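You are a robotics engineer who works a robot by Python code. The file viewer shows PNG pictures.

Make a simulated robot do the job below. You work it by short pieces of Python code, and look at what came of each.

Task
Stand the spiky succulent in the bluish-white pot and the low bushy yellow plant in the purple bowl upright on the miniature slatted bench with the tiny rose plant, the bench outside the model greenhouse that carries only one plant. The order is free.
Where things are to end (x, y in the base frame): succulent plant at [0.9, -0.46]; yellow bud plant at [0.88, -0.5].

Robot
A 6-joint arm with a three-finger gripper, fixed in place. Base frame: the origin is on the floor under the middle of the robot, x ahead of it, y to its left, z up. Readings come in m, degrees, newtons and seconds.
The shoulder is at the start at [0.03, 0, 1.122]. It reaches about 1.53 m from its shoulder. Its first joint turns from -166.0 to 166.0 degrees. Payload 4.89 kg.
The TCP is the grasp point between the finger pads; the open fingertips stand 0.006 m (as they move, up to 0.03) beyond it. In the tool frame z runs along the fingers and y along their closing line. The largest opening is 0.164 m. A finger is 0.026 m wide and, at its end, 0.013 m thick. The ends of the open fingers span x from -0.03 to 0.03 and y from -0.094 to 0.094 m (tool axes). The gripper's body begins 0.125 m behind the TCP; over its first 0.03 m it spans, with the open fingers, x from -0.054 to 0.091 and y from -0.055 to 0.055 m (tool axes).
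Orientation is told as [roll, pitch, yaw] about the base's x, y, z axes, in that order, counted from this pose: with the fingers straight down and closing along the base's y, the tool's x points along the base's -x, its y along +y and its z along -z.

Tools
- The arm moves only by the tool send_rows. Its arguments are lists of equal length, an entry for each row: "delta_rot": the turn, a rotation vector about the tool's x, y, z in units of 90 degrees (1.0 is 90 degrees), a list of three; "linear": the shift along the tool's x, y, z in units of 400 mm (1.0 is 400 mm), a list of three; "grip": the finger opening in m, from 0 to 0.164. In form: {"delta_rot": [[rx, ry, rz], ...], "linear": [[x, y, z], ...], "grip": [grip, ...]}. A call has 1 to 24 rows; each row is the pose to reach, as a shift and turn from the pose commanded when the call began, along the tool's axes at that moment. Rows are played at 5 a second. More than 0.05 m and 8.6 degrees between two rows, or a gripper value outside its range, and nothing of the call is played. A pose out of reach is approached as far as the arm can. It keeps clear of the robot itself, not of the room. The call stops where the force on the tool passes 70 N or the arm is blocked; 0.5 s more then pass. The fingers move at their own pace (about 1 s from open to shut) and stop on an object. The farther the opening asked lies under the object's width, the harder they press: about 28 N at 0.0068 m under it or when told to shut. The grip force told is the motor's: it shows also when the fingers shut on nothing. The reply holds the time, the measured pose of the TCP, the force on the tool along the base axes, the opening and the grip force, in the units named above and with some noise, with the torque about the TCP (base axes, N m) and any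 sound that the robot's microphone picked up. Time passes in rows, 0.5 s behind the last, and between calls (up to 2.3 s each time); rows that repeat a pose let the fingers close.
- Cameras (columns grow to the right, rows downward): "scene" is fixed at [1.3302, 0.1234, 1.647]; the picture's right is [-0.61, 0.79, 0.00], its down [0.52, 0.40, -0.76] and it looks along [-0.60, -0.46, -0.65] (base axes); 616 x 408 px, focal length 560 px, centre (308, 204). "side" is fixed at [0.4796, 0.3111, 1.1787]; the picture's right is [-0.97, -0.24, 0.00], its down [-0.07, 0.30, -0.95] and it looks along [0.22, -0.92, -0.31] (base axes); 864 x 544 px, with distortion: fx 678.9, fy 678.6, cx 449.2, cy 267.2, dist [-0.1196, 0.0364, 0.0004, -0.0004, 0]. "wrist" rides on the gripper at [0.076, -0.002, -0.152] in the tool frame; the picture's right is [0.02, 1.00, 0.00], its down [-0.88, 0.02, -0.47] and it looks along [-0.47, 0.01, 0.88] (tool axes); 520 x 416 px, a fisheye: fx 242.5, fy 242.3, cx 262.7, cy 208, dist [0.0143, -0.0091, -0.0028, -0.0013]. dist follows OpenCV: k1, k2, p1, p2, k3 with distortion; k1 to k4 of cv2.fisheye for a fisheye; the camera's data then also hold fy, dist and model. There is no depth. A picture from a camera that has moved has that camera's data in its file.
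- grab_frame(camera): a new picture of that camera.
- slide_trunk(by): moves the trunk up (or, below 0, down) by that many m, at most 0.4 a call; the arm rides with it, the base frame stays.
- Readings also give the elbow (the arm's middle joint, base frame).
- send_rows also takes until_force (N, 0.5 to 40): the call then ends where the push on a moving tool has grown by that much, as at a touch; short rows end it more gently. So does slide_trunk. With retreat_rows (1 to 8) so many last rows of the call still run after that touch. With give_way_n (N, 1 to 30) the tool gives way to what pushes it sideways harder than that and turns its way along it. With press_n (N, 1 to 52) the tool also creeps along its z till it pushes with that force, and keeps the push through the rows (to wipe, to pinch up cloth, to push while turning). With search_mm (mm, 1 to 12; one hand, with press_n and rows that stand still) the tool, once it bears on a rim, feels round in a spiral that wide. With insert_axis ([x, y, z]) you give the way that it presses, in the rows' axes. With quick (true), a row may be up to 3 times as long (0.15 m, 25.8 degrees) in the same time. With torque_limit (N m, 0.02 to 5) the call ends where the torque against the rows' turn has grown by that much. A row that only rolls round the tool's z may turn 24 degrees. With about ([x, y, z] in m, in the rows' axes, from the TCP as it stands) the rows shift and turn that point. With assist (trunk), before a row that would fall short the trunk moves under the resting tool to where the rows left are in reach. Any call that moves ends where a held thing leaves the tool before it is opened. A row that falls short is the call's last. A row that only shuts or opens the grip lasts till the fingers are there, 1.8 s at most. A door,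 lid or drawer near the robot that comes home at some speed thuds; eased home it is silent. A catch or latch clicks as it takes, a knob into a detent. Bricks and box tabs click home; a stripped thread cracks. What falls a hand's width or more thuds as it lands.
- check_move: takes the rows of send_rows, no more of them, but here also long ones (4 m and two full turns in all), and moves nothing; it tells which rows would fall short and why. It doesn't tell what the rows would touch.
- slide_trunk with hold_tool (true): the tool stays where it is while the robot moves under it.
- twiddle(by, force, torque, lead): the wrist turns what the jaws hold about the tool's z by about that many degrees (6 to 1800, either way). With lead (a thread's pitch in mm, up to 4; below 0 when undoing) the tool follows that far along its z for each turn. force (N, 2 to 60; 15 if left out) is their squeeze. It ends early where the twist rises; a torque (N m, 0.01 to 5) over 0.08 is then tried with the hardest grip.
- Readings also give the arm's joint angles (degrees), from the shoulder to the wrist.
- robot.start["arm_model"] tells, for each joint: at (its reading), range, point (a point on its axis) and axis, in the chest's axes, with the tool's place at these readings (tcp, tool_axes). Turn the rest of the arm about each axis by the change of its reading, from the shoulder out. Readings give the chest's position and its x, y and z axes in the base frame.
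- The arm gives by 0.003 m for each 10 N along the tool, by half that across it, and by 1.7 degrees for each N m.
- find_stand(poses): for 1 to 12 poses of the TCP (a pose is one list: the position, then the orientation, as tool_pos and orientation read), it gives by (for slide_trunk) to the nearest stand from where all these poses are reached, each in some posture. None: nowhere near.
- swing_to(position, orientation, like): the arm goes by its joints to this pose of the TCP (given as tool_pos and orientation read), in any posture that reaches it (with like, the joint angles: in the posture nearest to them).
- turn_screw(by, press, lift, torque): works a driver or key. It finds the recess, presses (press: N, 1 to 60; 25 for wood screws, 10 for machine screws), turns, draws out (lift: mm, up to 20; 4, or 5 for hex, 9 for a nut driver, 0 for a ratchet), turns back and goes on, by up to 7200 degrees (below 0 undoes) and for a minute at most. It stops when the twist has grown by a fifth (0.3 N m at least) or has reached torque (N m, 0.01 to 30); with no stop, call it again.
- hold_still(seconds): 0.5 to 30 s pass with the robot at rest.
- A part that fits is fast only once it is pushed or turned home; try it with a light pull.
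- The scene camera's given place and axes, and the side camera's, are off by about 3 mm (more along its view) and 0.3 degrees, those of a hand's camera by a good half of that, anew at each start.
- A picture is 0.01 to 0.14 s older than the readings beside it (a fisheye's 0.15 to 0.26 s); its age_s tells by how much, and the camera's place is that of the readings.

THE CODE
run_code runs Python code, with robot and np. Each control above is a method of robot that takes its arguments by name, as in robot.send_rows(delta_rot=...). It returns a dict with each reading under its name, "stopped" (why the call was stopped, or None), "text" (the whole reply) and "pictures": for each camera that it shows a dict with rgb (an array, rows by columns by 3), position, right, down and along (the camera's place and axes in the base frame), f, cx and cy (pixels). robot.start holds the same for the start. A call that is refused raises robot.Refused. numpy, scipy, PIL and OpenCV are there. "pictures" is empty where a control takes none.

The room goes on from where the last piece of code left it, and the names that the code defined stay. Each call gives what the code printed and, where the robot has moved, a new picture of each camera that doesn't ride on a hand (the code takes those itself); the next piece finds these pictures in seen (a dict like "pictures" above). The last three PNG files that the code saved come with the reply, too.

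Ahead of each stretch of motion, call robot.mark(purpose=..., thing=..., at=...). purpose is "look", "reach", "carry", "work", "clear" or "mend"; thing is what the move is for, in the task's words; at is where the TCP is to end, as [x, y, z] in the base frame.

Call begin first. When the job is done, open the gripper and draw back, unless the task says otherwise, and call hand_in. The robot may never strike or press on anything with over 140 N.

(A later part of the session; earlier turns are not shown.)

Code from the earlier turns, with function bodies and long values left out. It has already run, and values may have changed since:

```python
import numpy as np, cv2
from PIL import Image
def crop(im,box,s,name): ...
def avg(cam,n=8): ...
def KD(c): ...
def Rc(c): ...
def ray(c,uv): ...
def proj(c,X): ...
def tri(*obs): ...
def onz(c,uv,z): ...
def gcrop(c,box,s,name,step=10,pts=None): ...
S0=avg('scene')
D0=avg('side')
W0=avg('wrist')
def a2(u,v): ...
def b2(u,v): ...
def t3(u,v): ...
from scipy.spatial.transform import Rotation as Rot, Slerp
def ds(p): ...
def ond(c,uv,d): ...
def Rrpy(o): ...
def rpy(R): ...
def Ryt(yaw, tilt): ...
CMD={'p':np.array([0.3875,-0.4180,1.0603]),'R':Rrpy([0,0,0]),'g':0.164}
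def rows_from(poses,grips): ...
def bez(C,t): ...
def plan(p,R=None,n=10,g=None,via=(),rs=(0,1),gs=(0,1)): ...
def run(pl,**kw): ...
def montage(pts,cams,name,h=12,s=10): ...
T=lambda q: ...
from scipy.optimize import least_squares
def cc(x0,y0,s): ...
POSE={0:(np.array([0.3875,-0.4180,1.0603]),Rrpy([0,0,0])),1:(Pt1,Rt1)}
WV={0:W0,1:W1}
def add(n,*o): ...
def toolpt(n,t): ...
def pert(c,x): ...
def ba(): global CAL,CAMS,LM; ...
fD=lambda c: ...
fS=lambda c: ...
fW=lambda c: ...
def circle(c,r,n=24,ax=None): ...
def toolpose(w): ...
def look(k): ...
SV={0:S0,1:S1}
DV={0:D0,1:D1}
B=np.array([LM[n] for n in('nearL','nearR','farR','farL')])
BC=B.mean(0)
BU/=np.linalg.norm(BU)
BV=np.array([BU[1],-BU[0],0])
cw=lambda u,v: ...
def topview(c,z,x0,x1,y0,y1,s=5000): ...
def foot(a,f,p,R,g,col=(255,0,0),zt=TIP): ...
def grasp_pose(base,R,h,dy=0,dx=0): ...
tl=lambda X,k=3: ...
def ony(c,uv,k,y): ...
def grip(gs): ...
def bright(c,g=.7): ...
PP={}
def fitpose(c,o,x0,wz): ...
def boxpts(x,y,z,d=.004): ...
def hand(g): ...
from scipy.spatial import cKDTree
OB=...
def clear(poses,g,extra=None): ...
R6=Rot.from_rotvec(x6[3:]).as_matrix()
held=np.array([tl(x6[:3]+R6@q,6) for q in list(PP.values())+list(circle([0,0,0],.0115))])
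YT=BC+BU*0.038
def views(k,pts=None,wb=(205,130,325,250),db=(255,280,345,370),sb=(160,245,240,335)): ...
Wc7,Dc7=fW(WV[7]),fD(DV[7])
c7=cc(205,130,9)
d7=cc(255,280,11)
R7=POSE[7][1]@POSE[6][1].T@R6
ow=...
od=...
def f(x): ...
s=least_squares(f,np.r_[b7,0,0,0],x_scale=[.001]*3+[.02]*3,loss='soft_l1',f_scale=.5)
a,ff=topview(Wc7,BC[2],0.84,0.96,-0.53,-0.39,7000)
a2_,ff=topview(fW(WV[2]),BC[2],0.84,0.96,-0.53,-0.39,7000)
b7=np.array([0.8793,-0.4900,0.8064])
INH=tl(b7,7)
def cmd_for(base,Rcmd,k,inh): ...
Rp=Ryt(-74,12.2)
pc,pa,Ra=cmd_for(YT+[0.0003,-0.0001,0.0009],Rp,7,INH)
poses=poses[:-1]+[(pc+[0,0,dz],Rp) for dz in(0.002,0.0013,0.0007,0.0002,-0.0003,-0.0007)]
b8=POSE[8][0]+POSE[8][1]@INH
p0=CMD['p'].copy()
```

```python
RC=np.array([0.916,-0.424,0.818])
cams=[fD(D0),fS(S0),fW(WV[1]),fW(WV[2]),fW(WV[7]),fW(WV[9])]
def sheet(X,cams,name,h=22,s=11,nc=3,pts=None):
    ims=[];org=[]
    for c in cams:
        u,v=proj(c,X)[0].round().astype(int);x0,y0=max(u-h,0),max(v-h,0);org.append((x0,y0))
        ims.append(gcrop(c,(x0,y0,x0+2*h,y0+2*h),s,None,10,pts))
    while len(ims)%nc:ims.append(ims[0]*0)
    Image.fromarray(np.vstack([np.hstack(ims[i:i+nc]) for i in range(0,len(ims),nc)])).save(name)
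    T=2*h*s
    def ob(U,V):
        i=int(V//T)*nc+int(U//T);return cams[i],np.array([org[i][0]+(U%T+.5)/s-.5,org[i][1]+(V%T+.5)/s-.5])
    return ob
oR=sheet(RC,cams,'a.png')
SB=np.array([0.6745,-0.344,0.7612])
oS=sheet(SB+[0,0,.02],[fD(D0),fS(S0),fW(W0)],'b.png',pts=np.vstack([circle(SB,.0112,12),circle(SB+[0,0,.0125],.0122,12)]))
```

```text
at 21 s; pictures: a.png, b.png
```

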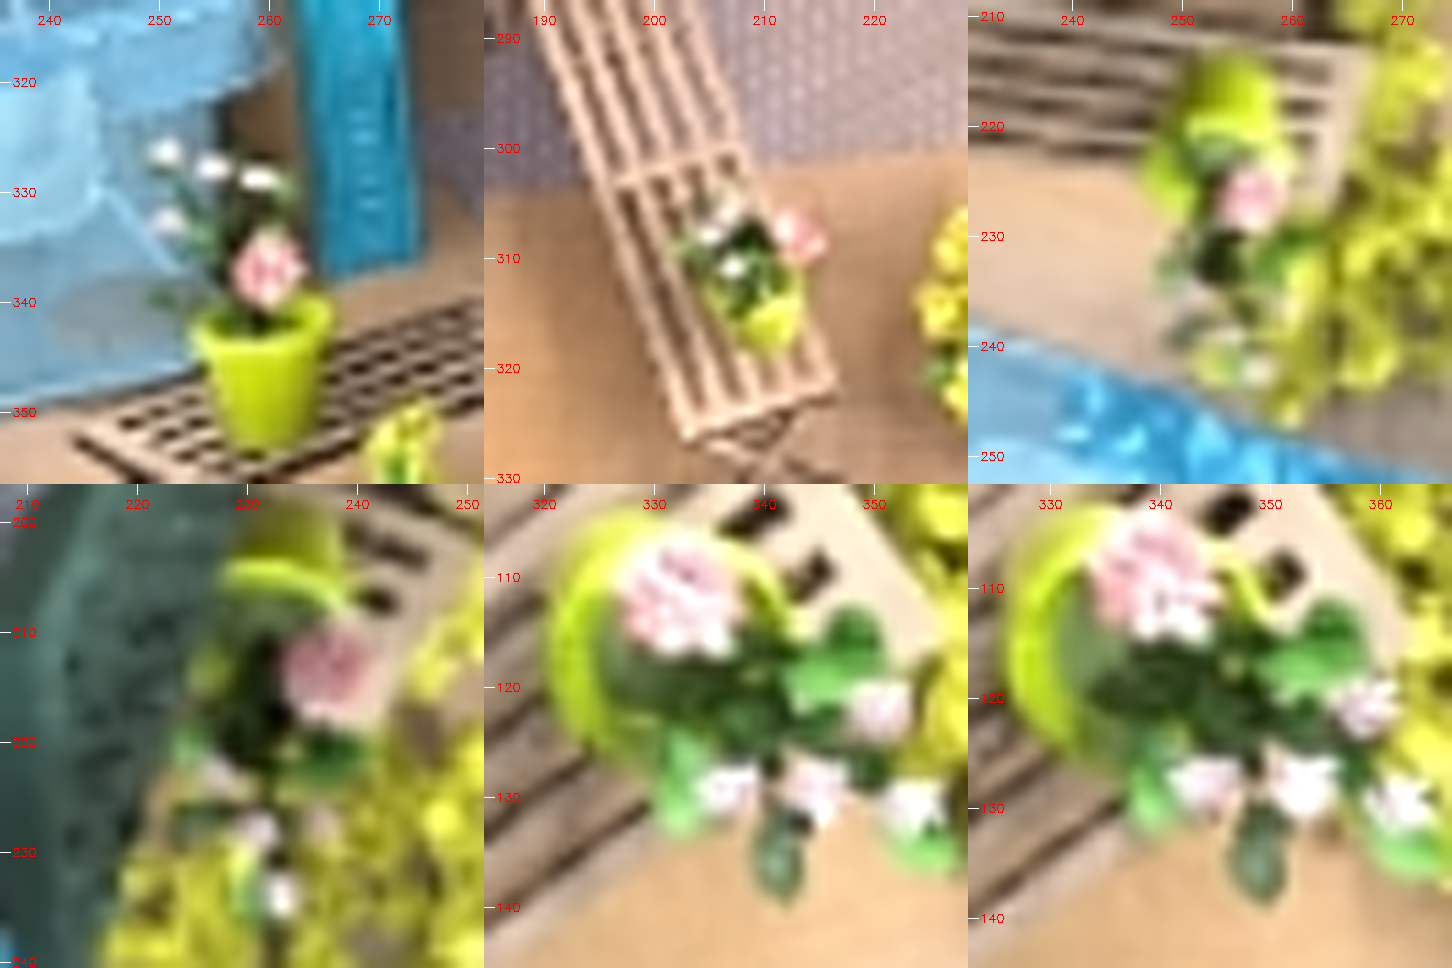

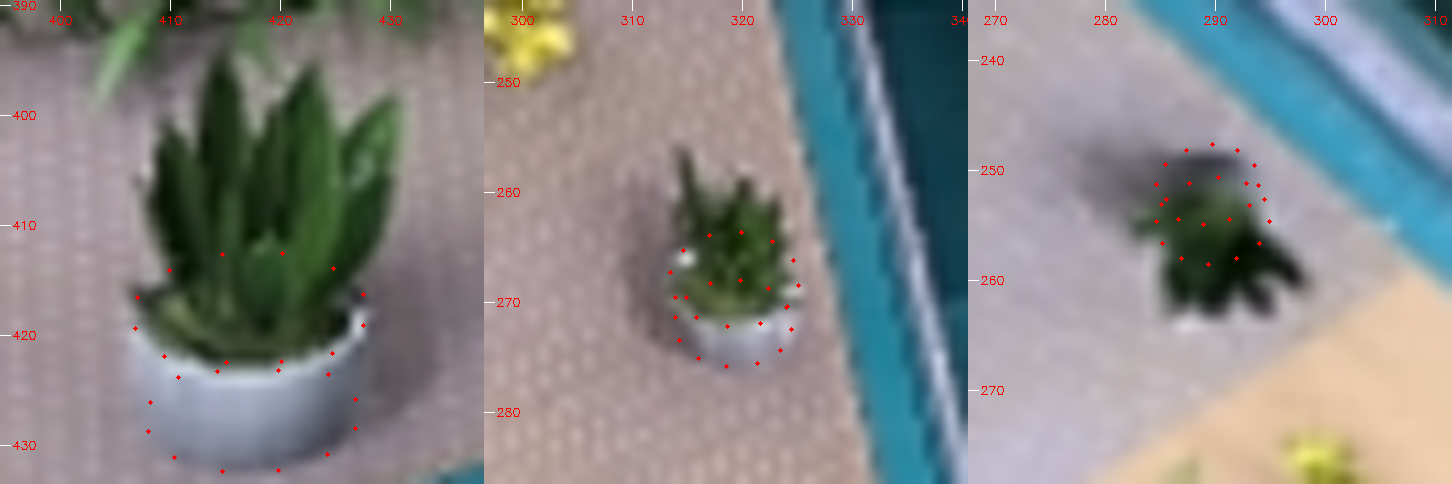

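```python
def bc(X): X=np.array(X)-BC;return np.round([X@BU,X@BV,X[2]],4)
RP={}
for n,o in {'bud1':[(257,178),(725,212),(217,772),(725,788),(1202,782)],'bud2':[(212,167),(710,233),(257,829),(815,790),(1302,782)],'bud3':[(165,151),(734,267),(281,897),(912,805),(1398,800)],'leafA':[(172,745),(676,835),(1148,832),(1155,272)],'leafB':[(172,822),(785,905),(1265,905),(1170,335)],'leafC':[(238,890),(935,868),(1420,875)],'rim':[(262,318),(672,640),(1137,637),(1215,163)]}.items():
    X,e=tri(*[oR(*q) for q in o]);RP[n]=X;print(n,X,bc(X),np.abs(e).max())
for n,o in {'a':[(392,93),(682,147),(1133,228)],'b':[(312,60),(745,178)],'c':[(222,50),(778,198)],'c2':[(222,50),(745,178)],'b2':[(312,60),(778,198)]}.items():
    X,e=tri(*[oS(*q) for q in o]);print(n,(X-SB).round(4),np.abs(e).max())
Wc9,Dc9=fW(WV[9]),fD(DV[9])
ow={'green left':(515,835),'yel top':(418,772),'yel right top':(440,575),'yel right low':(550,375),'yel front':(663,458),'yel left':(647,680),'yel leftmost':(577,757)}
od={'yel top':(597,240),'yel front':(440,468)}
def f(x):
    R=Rot.from_rotvec([0,0,x[3]]).as_matrix()
    return np.r_[np.ravel([proj(Wc9,x[:3]+R@PP[n])[0]-c7(*ow[n]) for n in ow]),np.ravel([proj(Dc9,x[:3]+R@PP[n])[0]-d7(*od[n]) for n in od])]
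s=least_squares(f,np.r_[YT,-1.2],x_scale=[.001]*3+[.02],loss='soft_l1',f_scale=.5);print(s.x[:3],np.degrees(s.x[3]),s.fun.round(1))
YN=s.x[:3];YP={n:YN+Rot.from_rotvec([0,0,s.x[3]]).as_matrix()@PP[n] for n in PP}
for n in YP:print(n,bc(YP[n]))
from itertools import product
sph=np.array([q for q in product((-1,0,1),repeat=3) if any(q)],float);sph/=np.linalg.norm(sph,axis=1)[:,None]
yel=np.vstack([YN+[0,0,.012]+(YP[n]-YN-[0,0,.012])*t+sph*(.001 if 'green' in n else .0035) for n in YP for t in np.linspace(.3,1,8)]+[circle(YN+[0,0,z],.0125,40) for z in(0,.004,.008,.012)])
OB['yellow']=cKDTree(yel)
Rs=Ryt(-135,0)
pre=SB+[0,0,0.027+0.068]
up=CMD['p']-Rp[:,2]*0.085
pl=plan(pre,Rs,n=20,g=0.045,via=[up,up+[0,0,.002],up+[-0.02,0.05,0],pre+[0.02,-0.01,0.04]],rs=(.35,1),gs=(.5,.8))
print(clear(pl[0],.039))
for p,R in pl[0]:print(p.round(4),rpy(R).round(1),clear([(p,R)],.039)['yellow'][0])
print(robot.check_move(**rows_from(*pl))['text'])
```

```text
bud1 [ 0.9142 -0.4255  0.8254] [-0.0392  0.0031  0.0315] 1.0
bud2 [ 0.9192 -0.423   0.827 ] [-0.0438 -0.      0.0331] 1.1
bud3 [ 0.9232 -0.4194  0.8296] [-0.0489 -0.0018  0.0357] 2.4
leafA [ 0.9133 -0.4297  0.823 ] [-0.0351  0.0019  0.0291] 1.0
leafB [ 0.9209 -0.4306  0.8253] [-0.038  -0.0052  0.0314] 1.4
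leafC [ 0.9313 -0.4263  0.8216] [-0.0468 -0.0122  0.0277] 0.8
rim [ 0.913  -0.4222  0.8095] [-0.0415  0.0058  0.0156] 0.7
a [-0.0102 -0.0196  0.0282] 0.6
b [-0.0048 -0.0018  0.0391] 2.0
c [0.0011 0.0101 0.046 ] 1.9
c2 [0.0017 0.0032 0.0443] 0.3
b2 [-0.0054  0.0051  0.0409] 3.6
[ 0.87917097 -0.49357856  0.79363647] -67.73227800223594 [ 0.1  0.5 -0.   0.1 -0.8 -0.2  1.2 -0.  -0.6  0.1  0.8 -0.1 -0.3  0.
 -0.7  0.4  0.1  0. ]
green left [ 0.0531 -0.02    0.0319]
yel top [0.0437 0.0007 0.0468]
yel right top [0.0327 0.0104 0.0409]
yel right low [0.0198 0.0102 0.0272]
yel front [ 0.0219 -0.0038  0.0215]
yel left [ 0.0348 -0.0178  0.0268]
yel leftmost [ 0.046  -0.02    0.0265]
{'roof': (0.0101, 'body', 0), 'wall': (0.0085, 'fingers', 0), 'cont': (0.023, 'fingers', 0), 'rose': (0.022, 'fingers', 3), 'glue': (0.1401, 'cam', 0), 'shelf': (0.0487, 'flange', 5), 'bench': (0.0054, 'fingers', 0), 'yellow': (0.0017, 'fingers', 1)}
[ 0.8791 -0.4932  0.8322] [  0.  -12.2 -74. ] 0.0019
[ 0.8786 -0.4917  0.8394] [  0.  -12.2 -74. ] 0.0017
[ 0.878  -0.4894  0.85  ] [  0.  -12.2 -74. ] 0.0037
[ 0.877  -0.4865  0.8626] [  0.  -12.2 -74. ] 0.0117
[ 0.8757 -0.4829  0.8753] [  0.  -12.2 -74. ] 0.0151
[ 0.8733 -0.4782  0.8868] [  0.  -12.2 -74. ] 0.0244
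[ 0.8692 -0.4719  0.896 ] [  0.  -12.2 -74. ] 0.0346
[ 0.8619 -0.4633  0.9024] [  0.1 -12.  -74.9] 0.0409
[ 0.8504 -0.452   0.9058] [  0.4 -11.6 -77.6] 0.0447
[ 0.8338 -0.4381  0.9064] [  0.7 -10.8 -81.8] 0.0506
[ 0.8122 -0.422   0.9046] [  1.1  -9.7 -87.3] 0.0592
[ 0.7866 -0.4051  0.9007] [  1.5  -8.4 -93.9] 0.079
[ 0.7594 -0.3886  0.895 ] [   1.7   -6.9 -101. ] 0.1066
[ 0.7334 -0.3739  0.8882] [   1.6   -5.3 -108.3] 0.136
[ 0.7112 -0.3622  0.8807] [   1.5   -3.8 -115.4] 0.1628
[ 0.6945 -0.3538  0.8732] [   1.1   -2.5 -121.9] 0.1837
[ 0.6837 -0.3484  0.8664] [   0.7   -1.4 -127.4] 0.195
[ 0.6777 -0.3456  0.861 ] [   0.4   -0.6 -131.5] 0.1992
[ 0.6752 -0.3443  0.8574] [ 1.000e-01 -2.000e-01 -1.341e+02] 0.2006
[ 0.6745 -0.344   0.8562] [   0.    0. -135.] 0.2005
every row is in reach
at 21 s; pictures: scene, side
```

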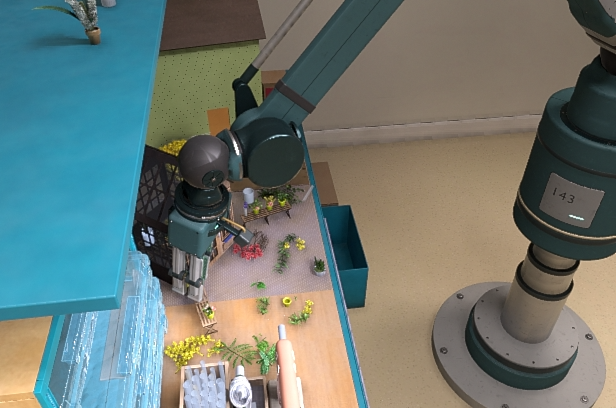

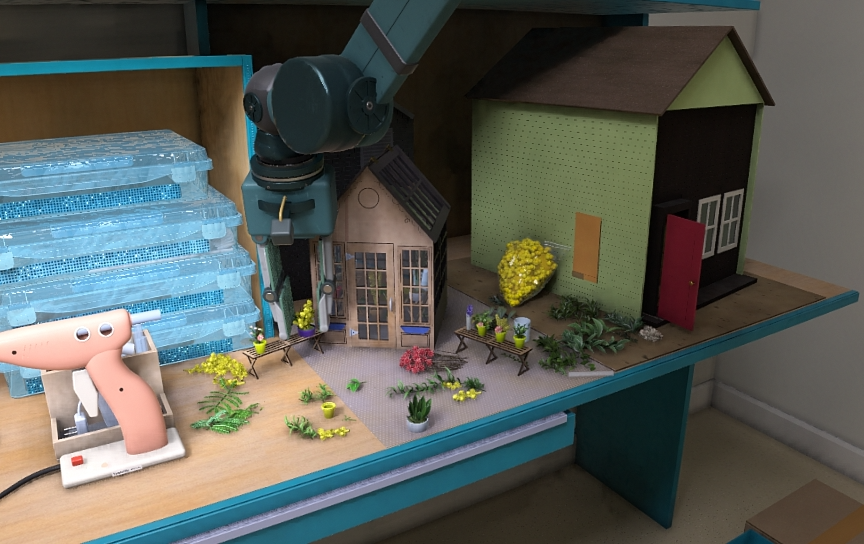

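```python
Rs=Ryt(-138,0)
pre=SB+[0,0,0.028+0.062]
up=CMD['p']-Rp[:,2]*0.08+Rp[:,1]*0.004
pl=plan(pre,Rs,n=20,g=0.044,via=[up,up+[0,0,.002],up+[-0.025,0.05,0],pre+[0.02,-0.01,0.04]],rs=(.33,1),gs=(.5,.6))
print(clear(pl[0],.039))
robot.mark(purpose='reach',thing='spiky succulent in the bluish-white pot',at=pre.tolist())
r=run(pl)
look(10)
sp=np.vstack([circle(SB,.0112,12),circle(SB+[0,0,.0125],.0122,12)])
views(10,sp,wb=(215,120,315,220),db=(375,340,465,440),sb=(285,220,355,290))
```

```text
{'roof': (0.0101, 'body', 0), 'wall': (0.0085, 'fingers', 0), 'cont': (0.0229, 'fingers', 0), 'rose': (0.0207, 'fingers', 4), 'glue': (0.1401, 'cam', 0), 'shelf': (0.0498, 'flange', 6), 'bench': (0.0052, 'fingers', 0), 'yellow': (0.0019, 'fingers', 0)}
time: 25.0
tool_pos: [0.6753, -0.3438, 0.8516]
orientation: [0.0, -0.2, -138.0]
wrist_force: [0.0, -0.5, 0.1]
torque: [0.04, -0.01, -0.03]
width: 0.0433
finger_force: 0.1
joint angles: [28.0, 34.6, 0.0, 147.5, -0.1, 90.0, 110.0]
elbow: [0.3275, -0.1579, 1.6093]
joints allow a turn about the tool's z of: [60.0, -280.0]
trunk travel left (down, up): [-0.169, 0.221]
chest position: [0.0004, -0.0009, 1.1215]
chest axes: [[1.0, 0.0, 0.0], [0.0, 1.0, 0.0], [0.0, 0.0, 1.0]]
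stopped None cmd [ 0.6745 -0.344   0.8512] [   0.    0. -138.]
pose [ 0.6745 -0.3439  0.8518] [ 3.0000e-02 -1.3000e-01 -1.3805e+02]
at 25 s; pictures: scene, side, a.png, b.png, c.png
```

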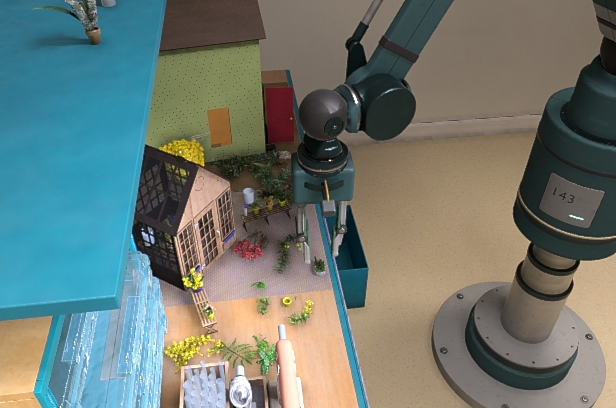

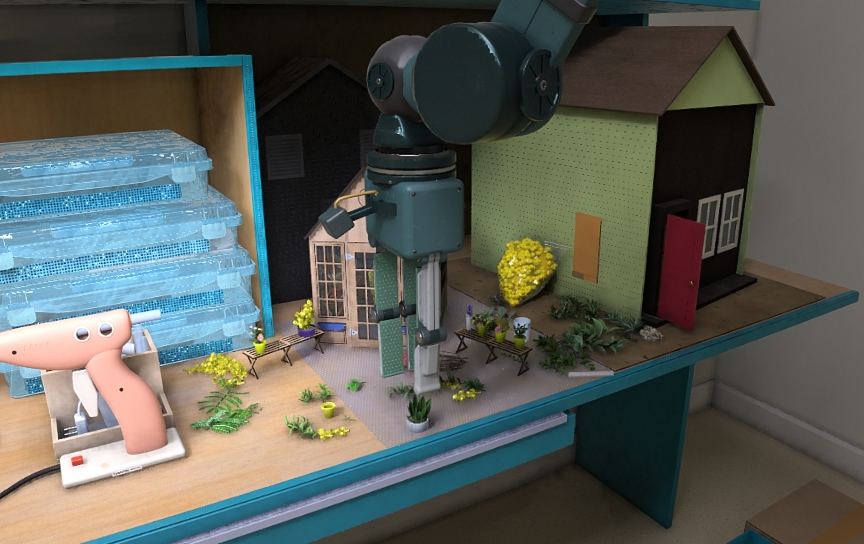

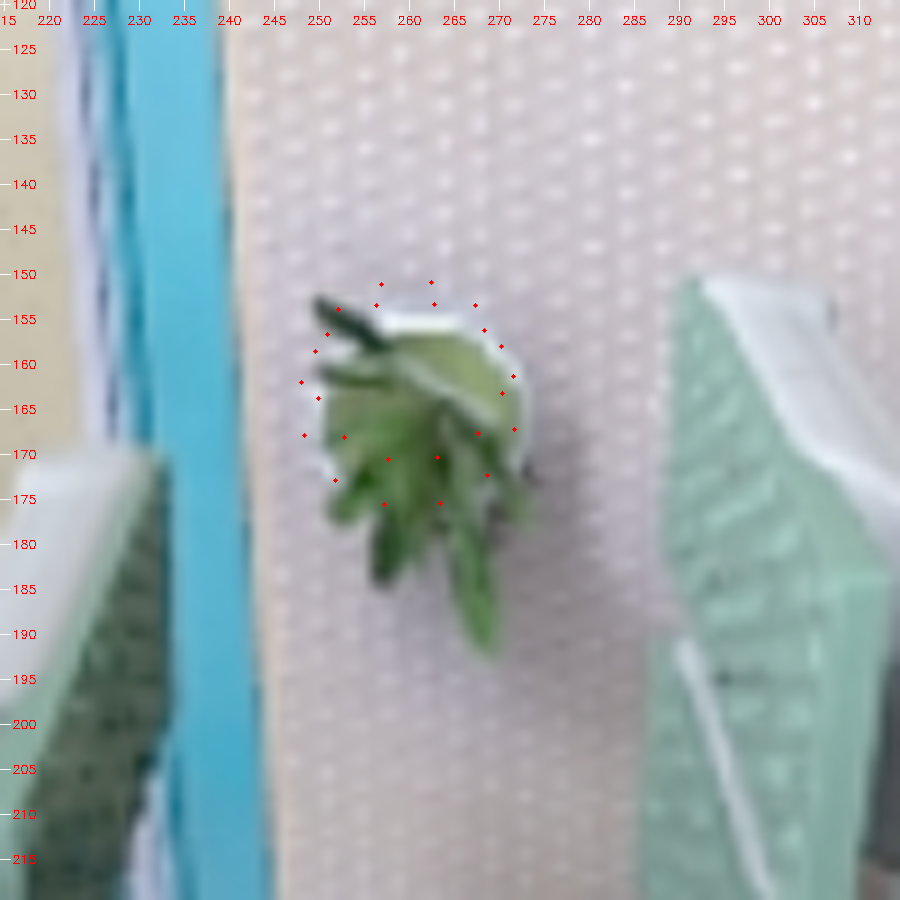

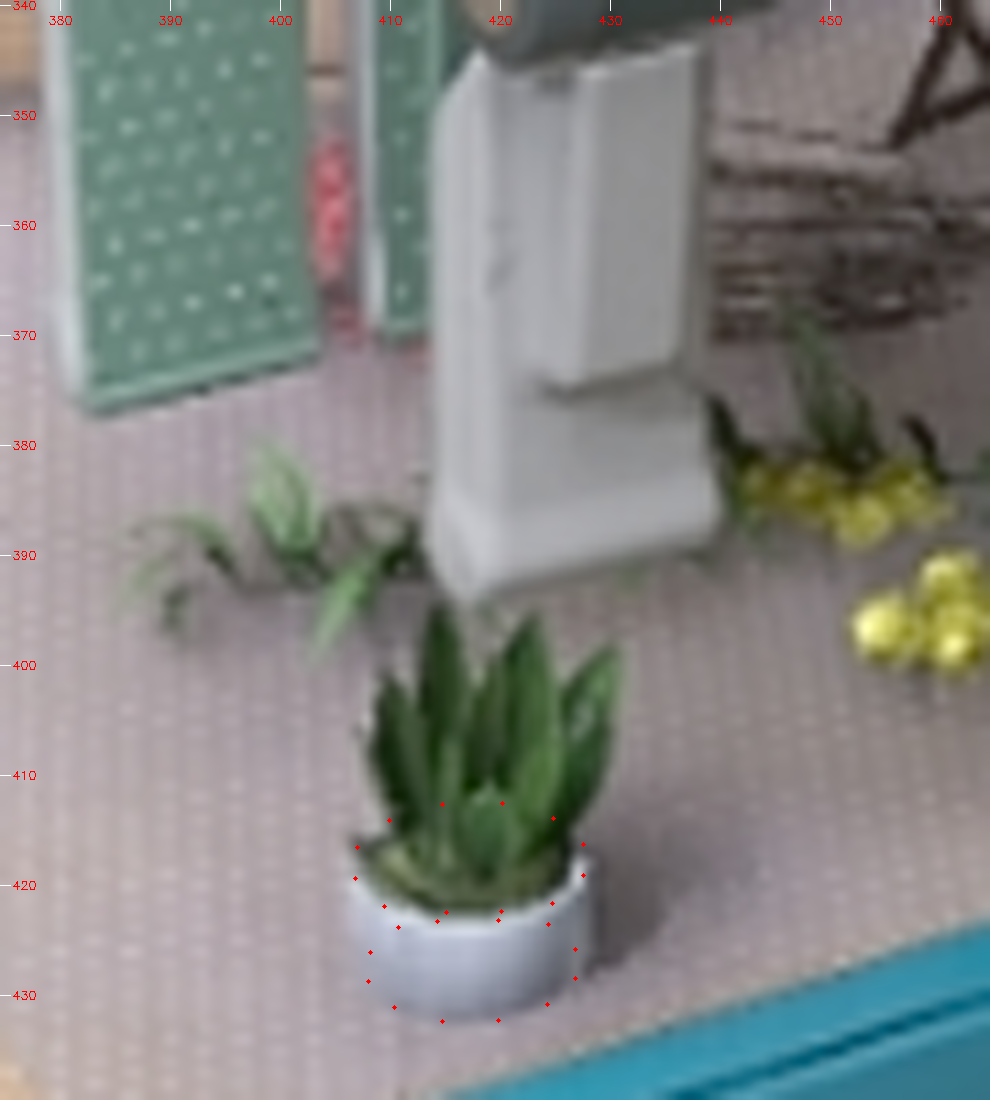

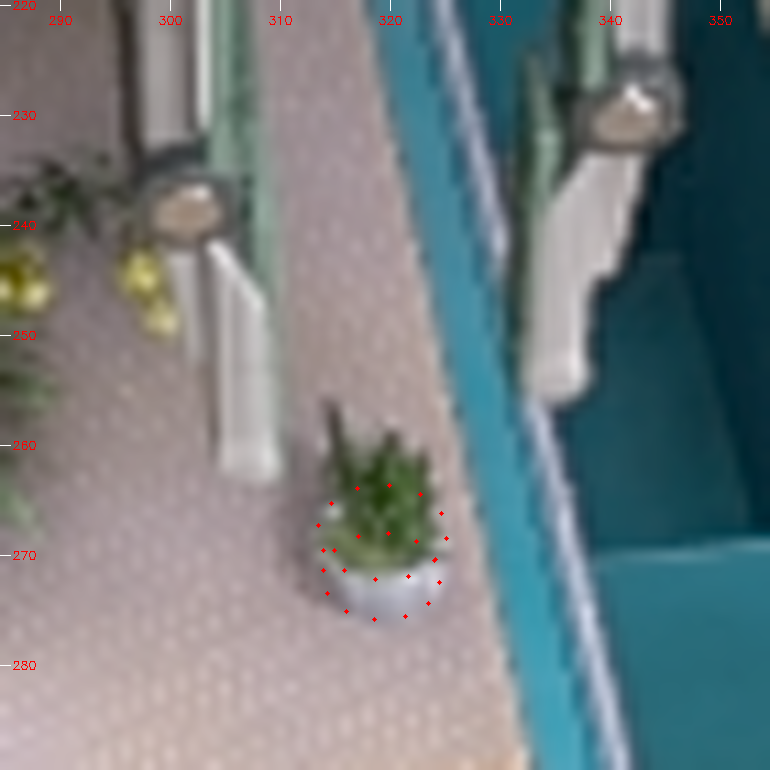

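```python
Wa,Da,Sa=fW(WV[10]),fD(DV[10]),fS(SV[10]);ca=cc(215,120,9);da=cc(375,340,11);sa=cc(285,220,11)
X,e=tri((Wa,ca(415,411)),(Da,da(473,866)),(Sa,sa(383,531)));print('rim',X,e,tl(X,10))
SB=np.array([X[0],X[1],0.7612]);SL={}
for n,w,d in [('a',(490,660),(615,643)),('front',(313,297),(388,672)),('front2',(315,370),(438,597)),('b',(385,590),(530,610)),('d',(335,520),(438,597)),('d2',(335,520),(530,610)),('e',(530,525),(357,835)),('e2',(530,525),(497,650)),('f',(420,565),(497,650))]:
    X,e=tri((Wa,ca(*w)),(Da,da(*d)));print(n,(X-SB).round(4),tl(X,10),np.abs(e).max(),((proj(Sa,X)[0]-[285,220]+.5)*11).round());SL[n]=X
sheet(YN+[0,0,.02],[Da,Sa,fW(WV[9])],'a.png',h=24,s=10,pts=np.array(list(YP.values())))
gcrop(bright(Wa),(0,0,520,416),3,'b.png',step=20)
gcrop(bright(Wa),(238,143,288,198),18,'c.png',step=5)
```

```text
rim [ 0.6742 -0.3446  0.773 ] [array([-0.5, -0.2]), array([ 0.2, -0.1]), array([-0.2,  0. ])] [-0.0005  0.0003  0.0788]
a [-0.0103 -0.022   0.0279] [-0.0229  0.0097  0.0627] 0.9 [322. 392.]
front [0.0063 0.0198 0.0431] [ 0.0173 -0.0102  0.0474] 4.1 [448. 485.]
front2 [0.0024 0.0157 0.0496] [ 0.0117 -0.0098  0.0409] 4.6 [444. 439.]
b [-0.007  -0.0037  0.0416] [-0.0083 -0.0017  0.049 ] 1.7 [389. 394.]
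d [-0.0015  0.0074  0.0488] [ 0.0032 -0.0062  0.0418] 3.0 [420. 410.]
d2 [-0.0066  0.0042  0.0442] [-0.0027 -0.0073  0.0464] 1.4 [422. 404.]
e [ 0.0078 -0.014   0.0113] [-0.0041  0.0159  0.0793] 9.4 [298. 525.]
e2 [ 0.0024 -0.015   0.0282] [-0.0088  0.013   0.0624] 1.0 [311. 445.]
f [-0.0036 -0.0056  0.0358] [-0.007   0.002   0.0548] 2.5 [370. 421.]
at 25 s; pictures: a.png, b.png, c.png
```

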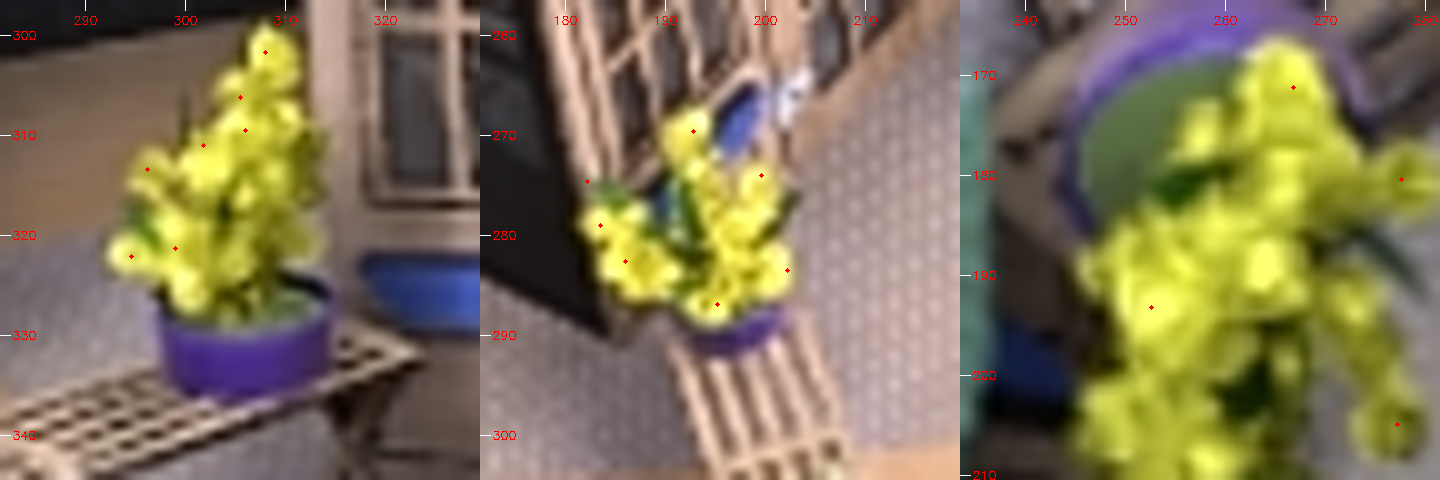

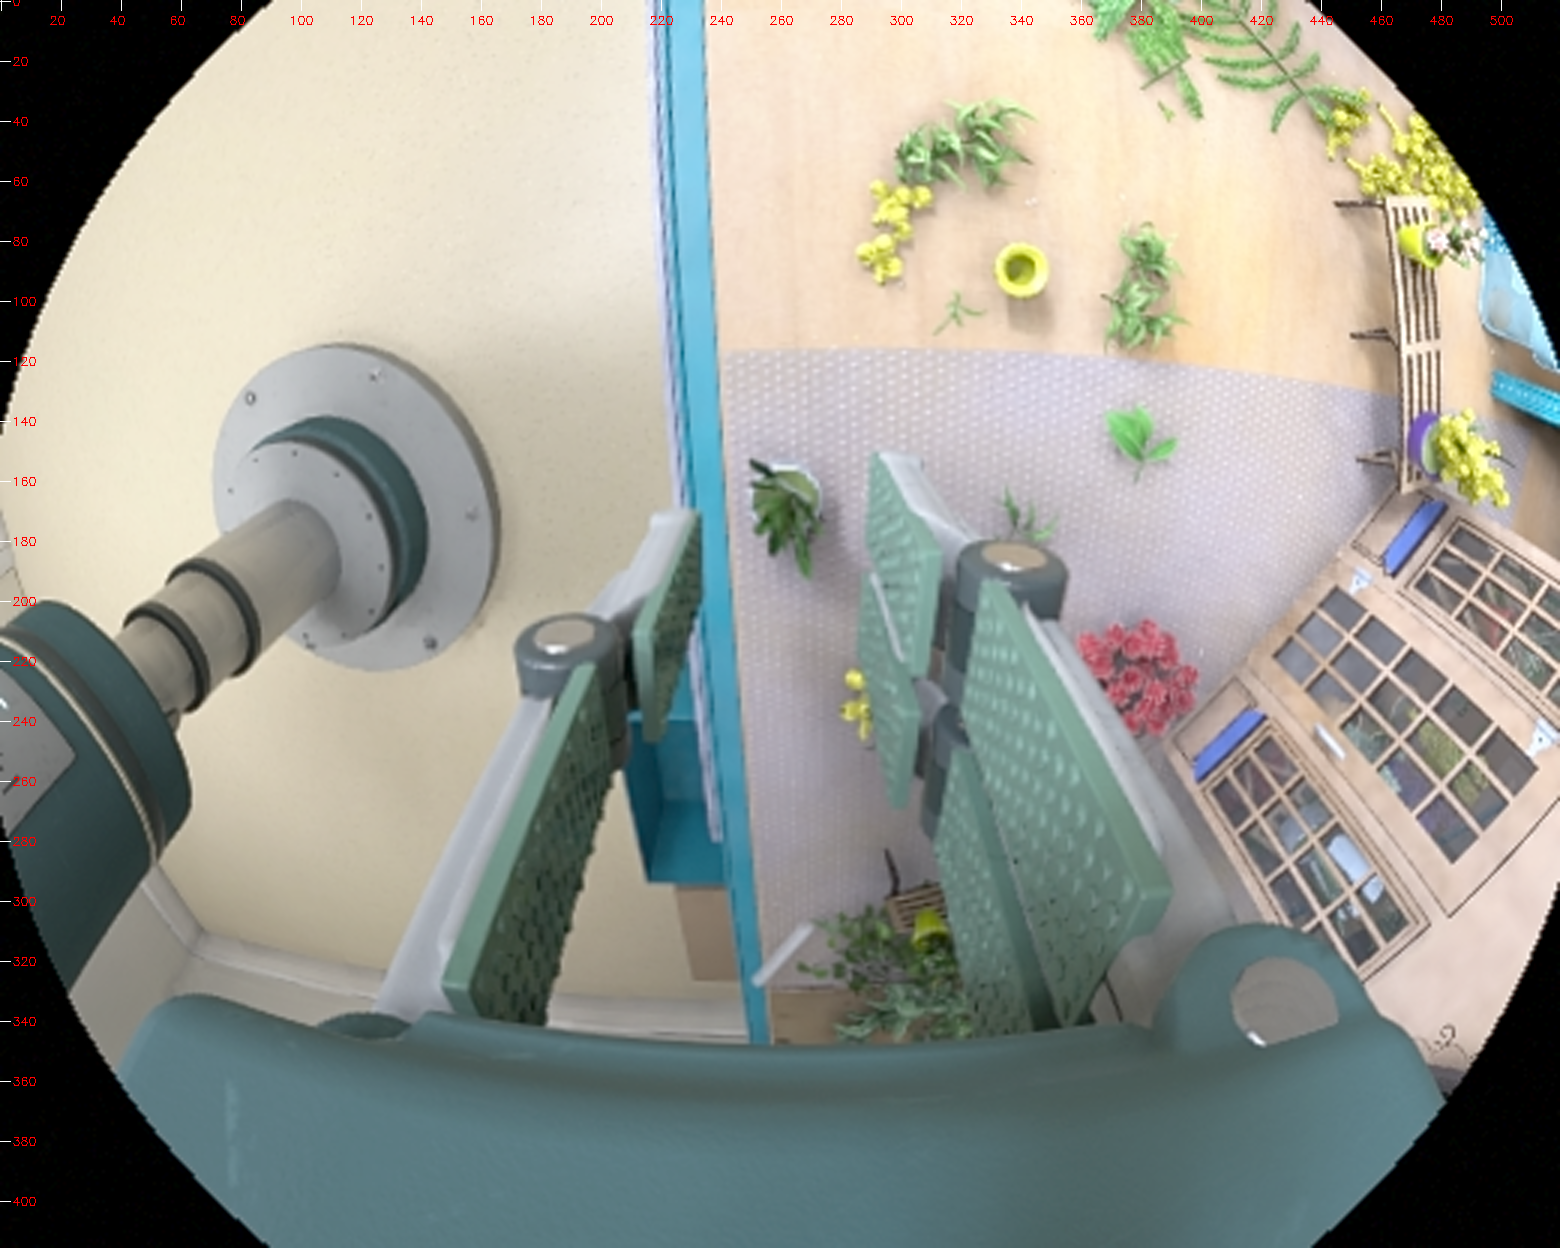

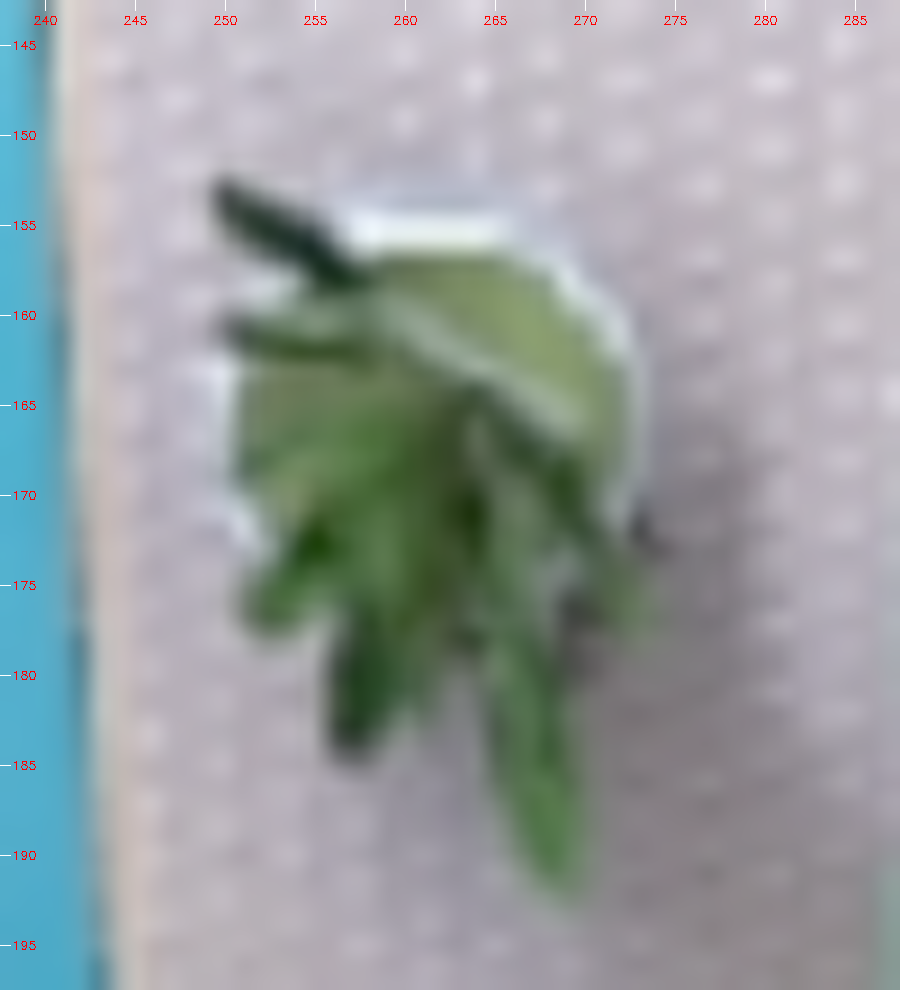

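```python
rim=RP['rim']
rose=np.vstack([circle(rim,.0088,40),circle(rim-[0,0,.007],.007,30),circle(rim-[0,0,.015],.0055,30)]+[rim+(q-rim)*t+sph*.0022 for q in list(RP.values())+[LM['rose']] for t in np.linspace(.3,1,7)]+[LM['rose']+sph*.004])
OB['rose']=cKDTree(rose)
gl,e=tri((Wc9,c7(680,558)),(Da,(294.7,316.5)));print('small leaf',bc(gl),e)
yel=np.vstack([yel,gl+sph*.001]);OB['yellow']=cKDTree(yel)
Rs=Ryt(-130,0);GS=SB+[0,0,0.0283+0.0042]
tips=[SL[n] for n in('a','front','front2','b','d2','e2','f')]
heldS=(np.vstack([SB+[0,0,.012]+(q-SB-[0,0,.012])*t+sph*.001 for q in tips for t in np.linspace(.4,1,5)]+[circle(SB+[0,0,.012],.0125)])-GS)@Rs
INS=Rs.T@(SB-GS)
for c in(-.004,-.006,-.008):
  for yaw in(-108,-114,-120):
    R=Ryt(yaw,0);ST=BC+BU*c;p=ST-R@INS
    cl=clear([(p,R)],.024,heldS);c2=clear([(p,R),(p+[0,0,.06],R)],.036)
    print(c,yaw,ST[:2].round(4),cl['rose'][:2],cl['yellow'][:2],{k:c2[k][:2] for k in('roof','cont','shelf')})
```

```text
small leaf [ 0.0252 -0.0088  0.0273] [array([-1. ,  0.2]), array([-0.5,  0.1])]
-0.004 -108 [ 0.8998 -0.4578] (0.0002, 'fingers') (0.0042, 'fingers') {'roof': (0.0164, 'sidebox'), 'cont': (0.0066, 'body'), 'shelf': (0.0336, 'flange')}
-0.004 -114 [ 0.8998 -0.4578] (0.0024, 'fingers') (0.004, 'held') {'roof': (0.0174, 'sidebox'), 'cont': (0.0101, 'body'), 'shelf': (0.0336, 'flange')}
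-0.004 -120 [ 0.8998 -0.4578] (0.0058, 'fingers') (0.0019, 'fingers') {'roof': (0.0178, 'sidebox'), 'cont': (0.0129, 'body'), 'shelf': (0.0337, 'flange')}
-0.006 -108 [ 0.9008 -0.456 ] (0.0003, 'fingers') (0.0061, 'fingers') {'roof': (0.0182, 'sidebox'), 'cont': (0.0064, 'body'), 'shelf': (0.0336, 'flange')}
-0.006 -114 [ 0.9008 -0.456 ] (0.002, 'fingers') (0.005, 'held') {'roof': (0.0193, 'sidebox'), 'cont': (0.0099, 'body'), 'shelf': (0.0336, 'flange')}
-0.006 -120 [ 0.9008 -0.456 ] (0.0052, 'fingers') (0.0018, 'fingers') {'roof': (0.0195, 'sidebox'), 'cont': (0.0129, 'body'), 'shelf': (0.0336, 'flange')}
-0.008 -108 [ 0.9017 -0.4543] (0.0004, 'fingers') (0.008, 'fingers') {'roof': (0.02, 'sidebox'), 'cont': (0.0069, 'body'), 'shelf': (0.0336, 'flange')}
-0.008 -114 [ 0.9017 -0.4543] (0.0022, 'fingers') (0.0058, 'fingers') {'roof': (0.0211, 'sidebox'), 'cont': (0.0098, 'body'), 'shelf': (0.0336, 'flange')}
-0.008 -120 [ 0.9017 -0.4543] (0.0052, 'fingers') (0.0025, 'fingers') {'roof': (0.0213, 'sidebox'), 'cont': (0.013, 'body'), 'shelf': (0.0336, 'flange')}
at 25 s; pictures: none, as the robot has not moved
```

```python
GS=SB+[0,0,0.0283+0.0042]
robot.mark(purpose='reach',thing='spiky succulent in the bluish-white pot',at=GS.tolist())
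r=run(plan(GS,Rs,n=8,g=0.038,rs=(0,.6),gs=(0,.4)))
look(11)
sp=np.vstack([circle(SB,.0112,12),circle(SB+[0,0,.012],.0125,12)])
views(11,sp,wb=(215,135,315,235),db=(375,350,465,450),sb=(285,230,355,300))
```

```text
time: 26.8
tool_pos: [0.6724, -0.3445, 0.7928]
orientation: [0.2, 0.1, -130.2]
wrist_force: [0.2, -0.7, -0.8]
torque: [0.0, 0.0, -0.01]
width: 0.0384
finger_force: 0.0
joint angles: [28.1, 39.8, 0.0, 152.8, -0.1, 89.8, 102.1]
elbow: [0.3614, -0.1779, 1.5776]
joints allow a turn about the tool's z of: [70.0, -270.0]
trunk travel left (down, up): [-0.169, 0.221]
chest position: [0.0005, -0.0009, 1.1215]
chest axes: [[1.0, 0.0, -0.0001], [0.0, 1.0, 0.0], [0.0001, 0.0, 1.0]]
stopped None cmd [ 0.6742 -0.3446  0.7937] [   0.    0. -130.]
pose [ 0.6743 -0.345   0.7939] [ 1.9000e-01  3.0000e-02 -1.3034e+02]
at 27 s; pictures: scene, side, a.png, b.png, c.png
```

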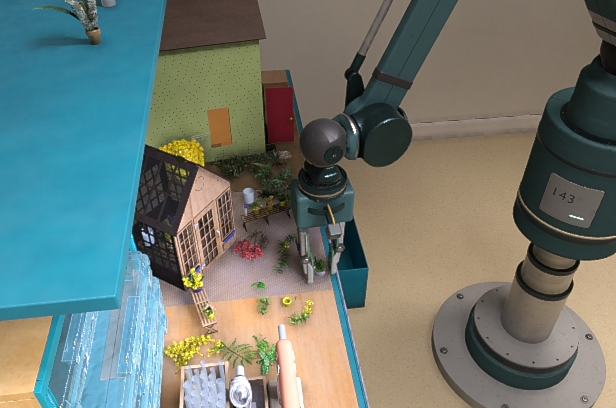

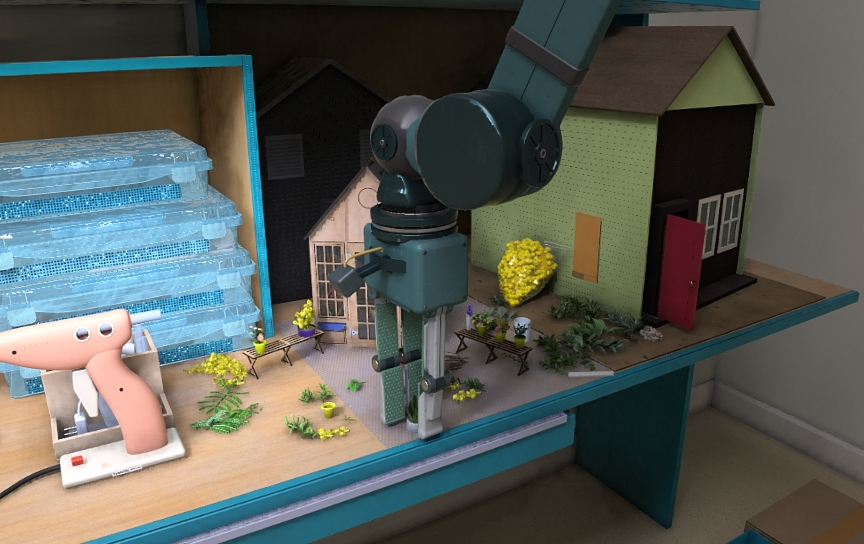

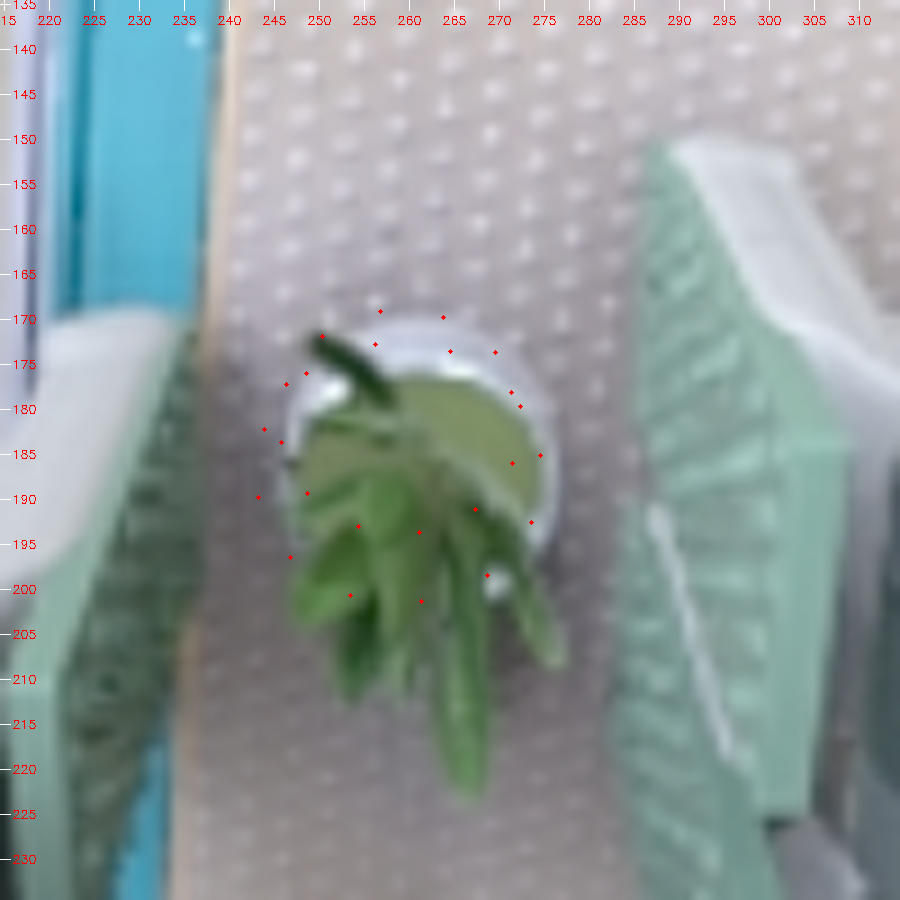

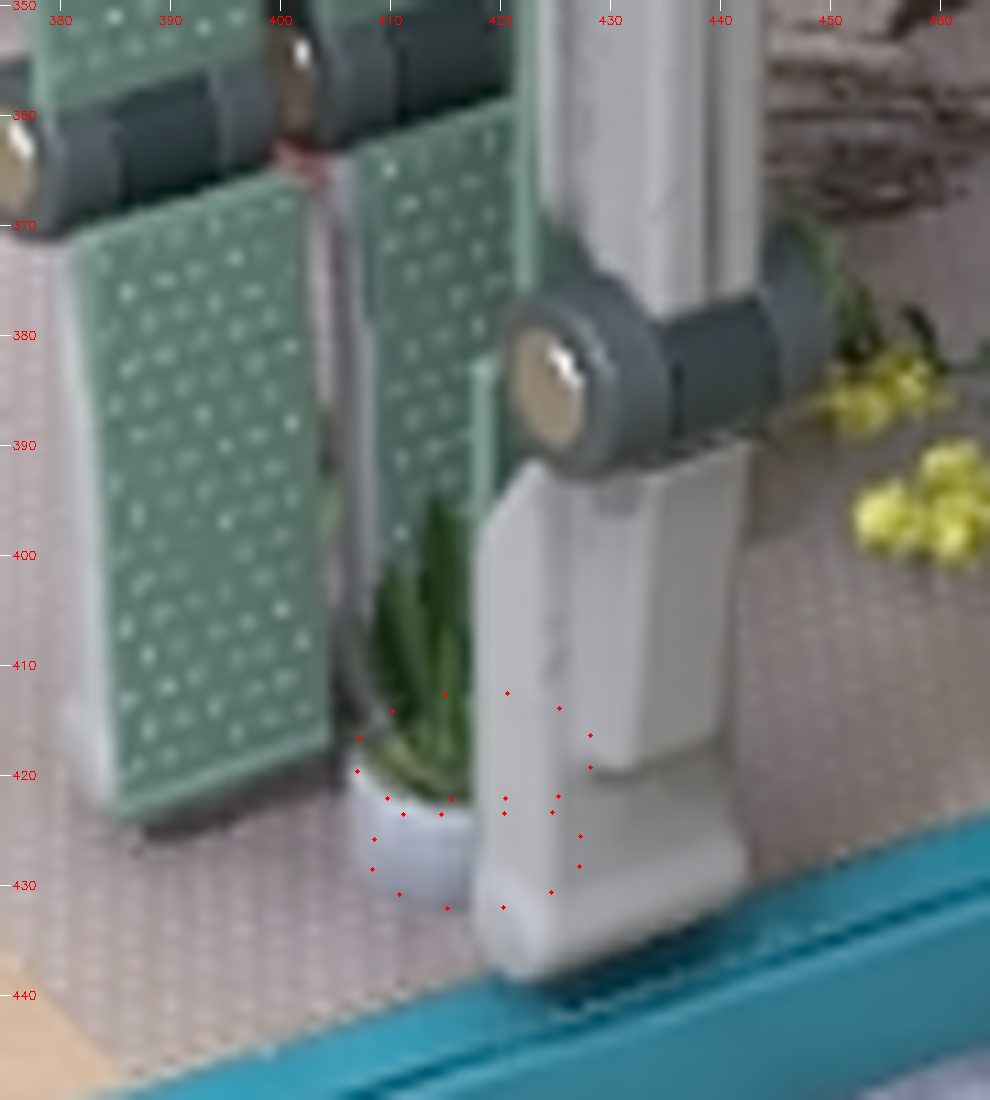

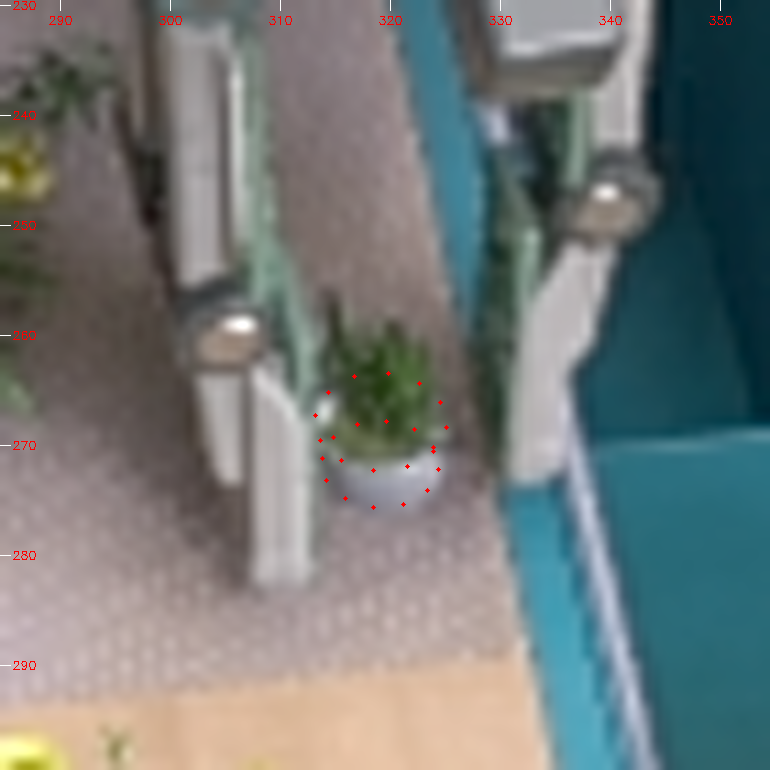

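```python
r=grip([0.028,0.0195])
look(12)
views(12,sp,wb=(215,135,315,235),db=(375,350,465,450),sb=(285,230,355,300))
```

```text
time: 28.1
tool_pos: [0.6724, -0.3445, 0.7929]
orientation: [0.2, 0.1, -130.2]
wrist_force: [0.7, 0.3, -0.5]
mean force: [0.09, 0.27, 0.04]
torque: [0.0, 0.01, -0.04]
width: 0.0238
finger_force: 13.5
joint angles: [28.1, 39.8, 0.0, 152.8, -0.1, 89.8, 102.1]
elbow: [0.3614, -0.1779, 1.5776]
joints allow a turn about the tool's z of: [70.0, -270.0]
trunk travel left (down, up): [-0.169, 0.221]
chest position: [0.0004, -0.0009, 1.1215]
chest axes: [[1.0, 0.0, 0.0], [0.0, 1.0, 0.0], [0.0, 0.0, 1.0]]
stopped None cmd [ 0.6742 -0.3446  0.7937] [   0.    0. -130.]
pose [ 0.6743 -0.345   0.794 ] [ 1.9000e-01  3.0000e-02 -1.3033e+02]
at 28 s; pictures: scene, side, a.png, b.png, c.png
```

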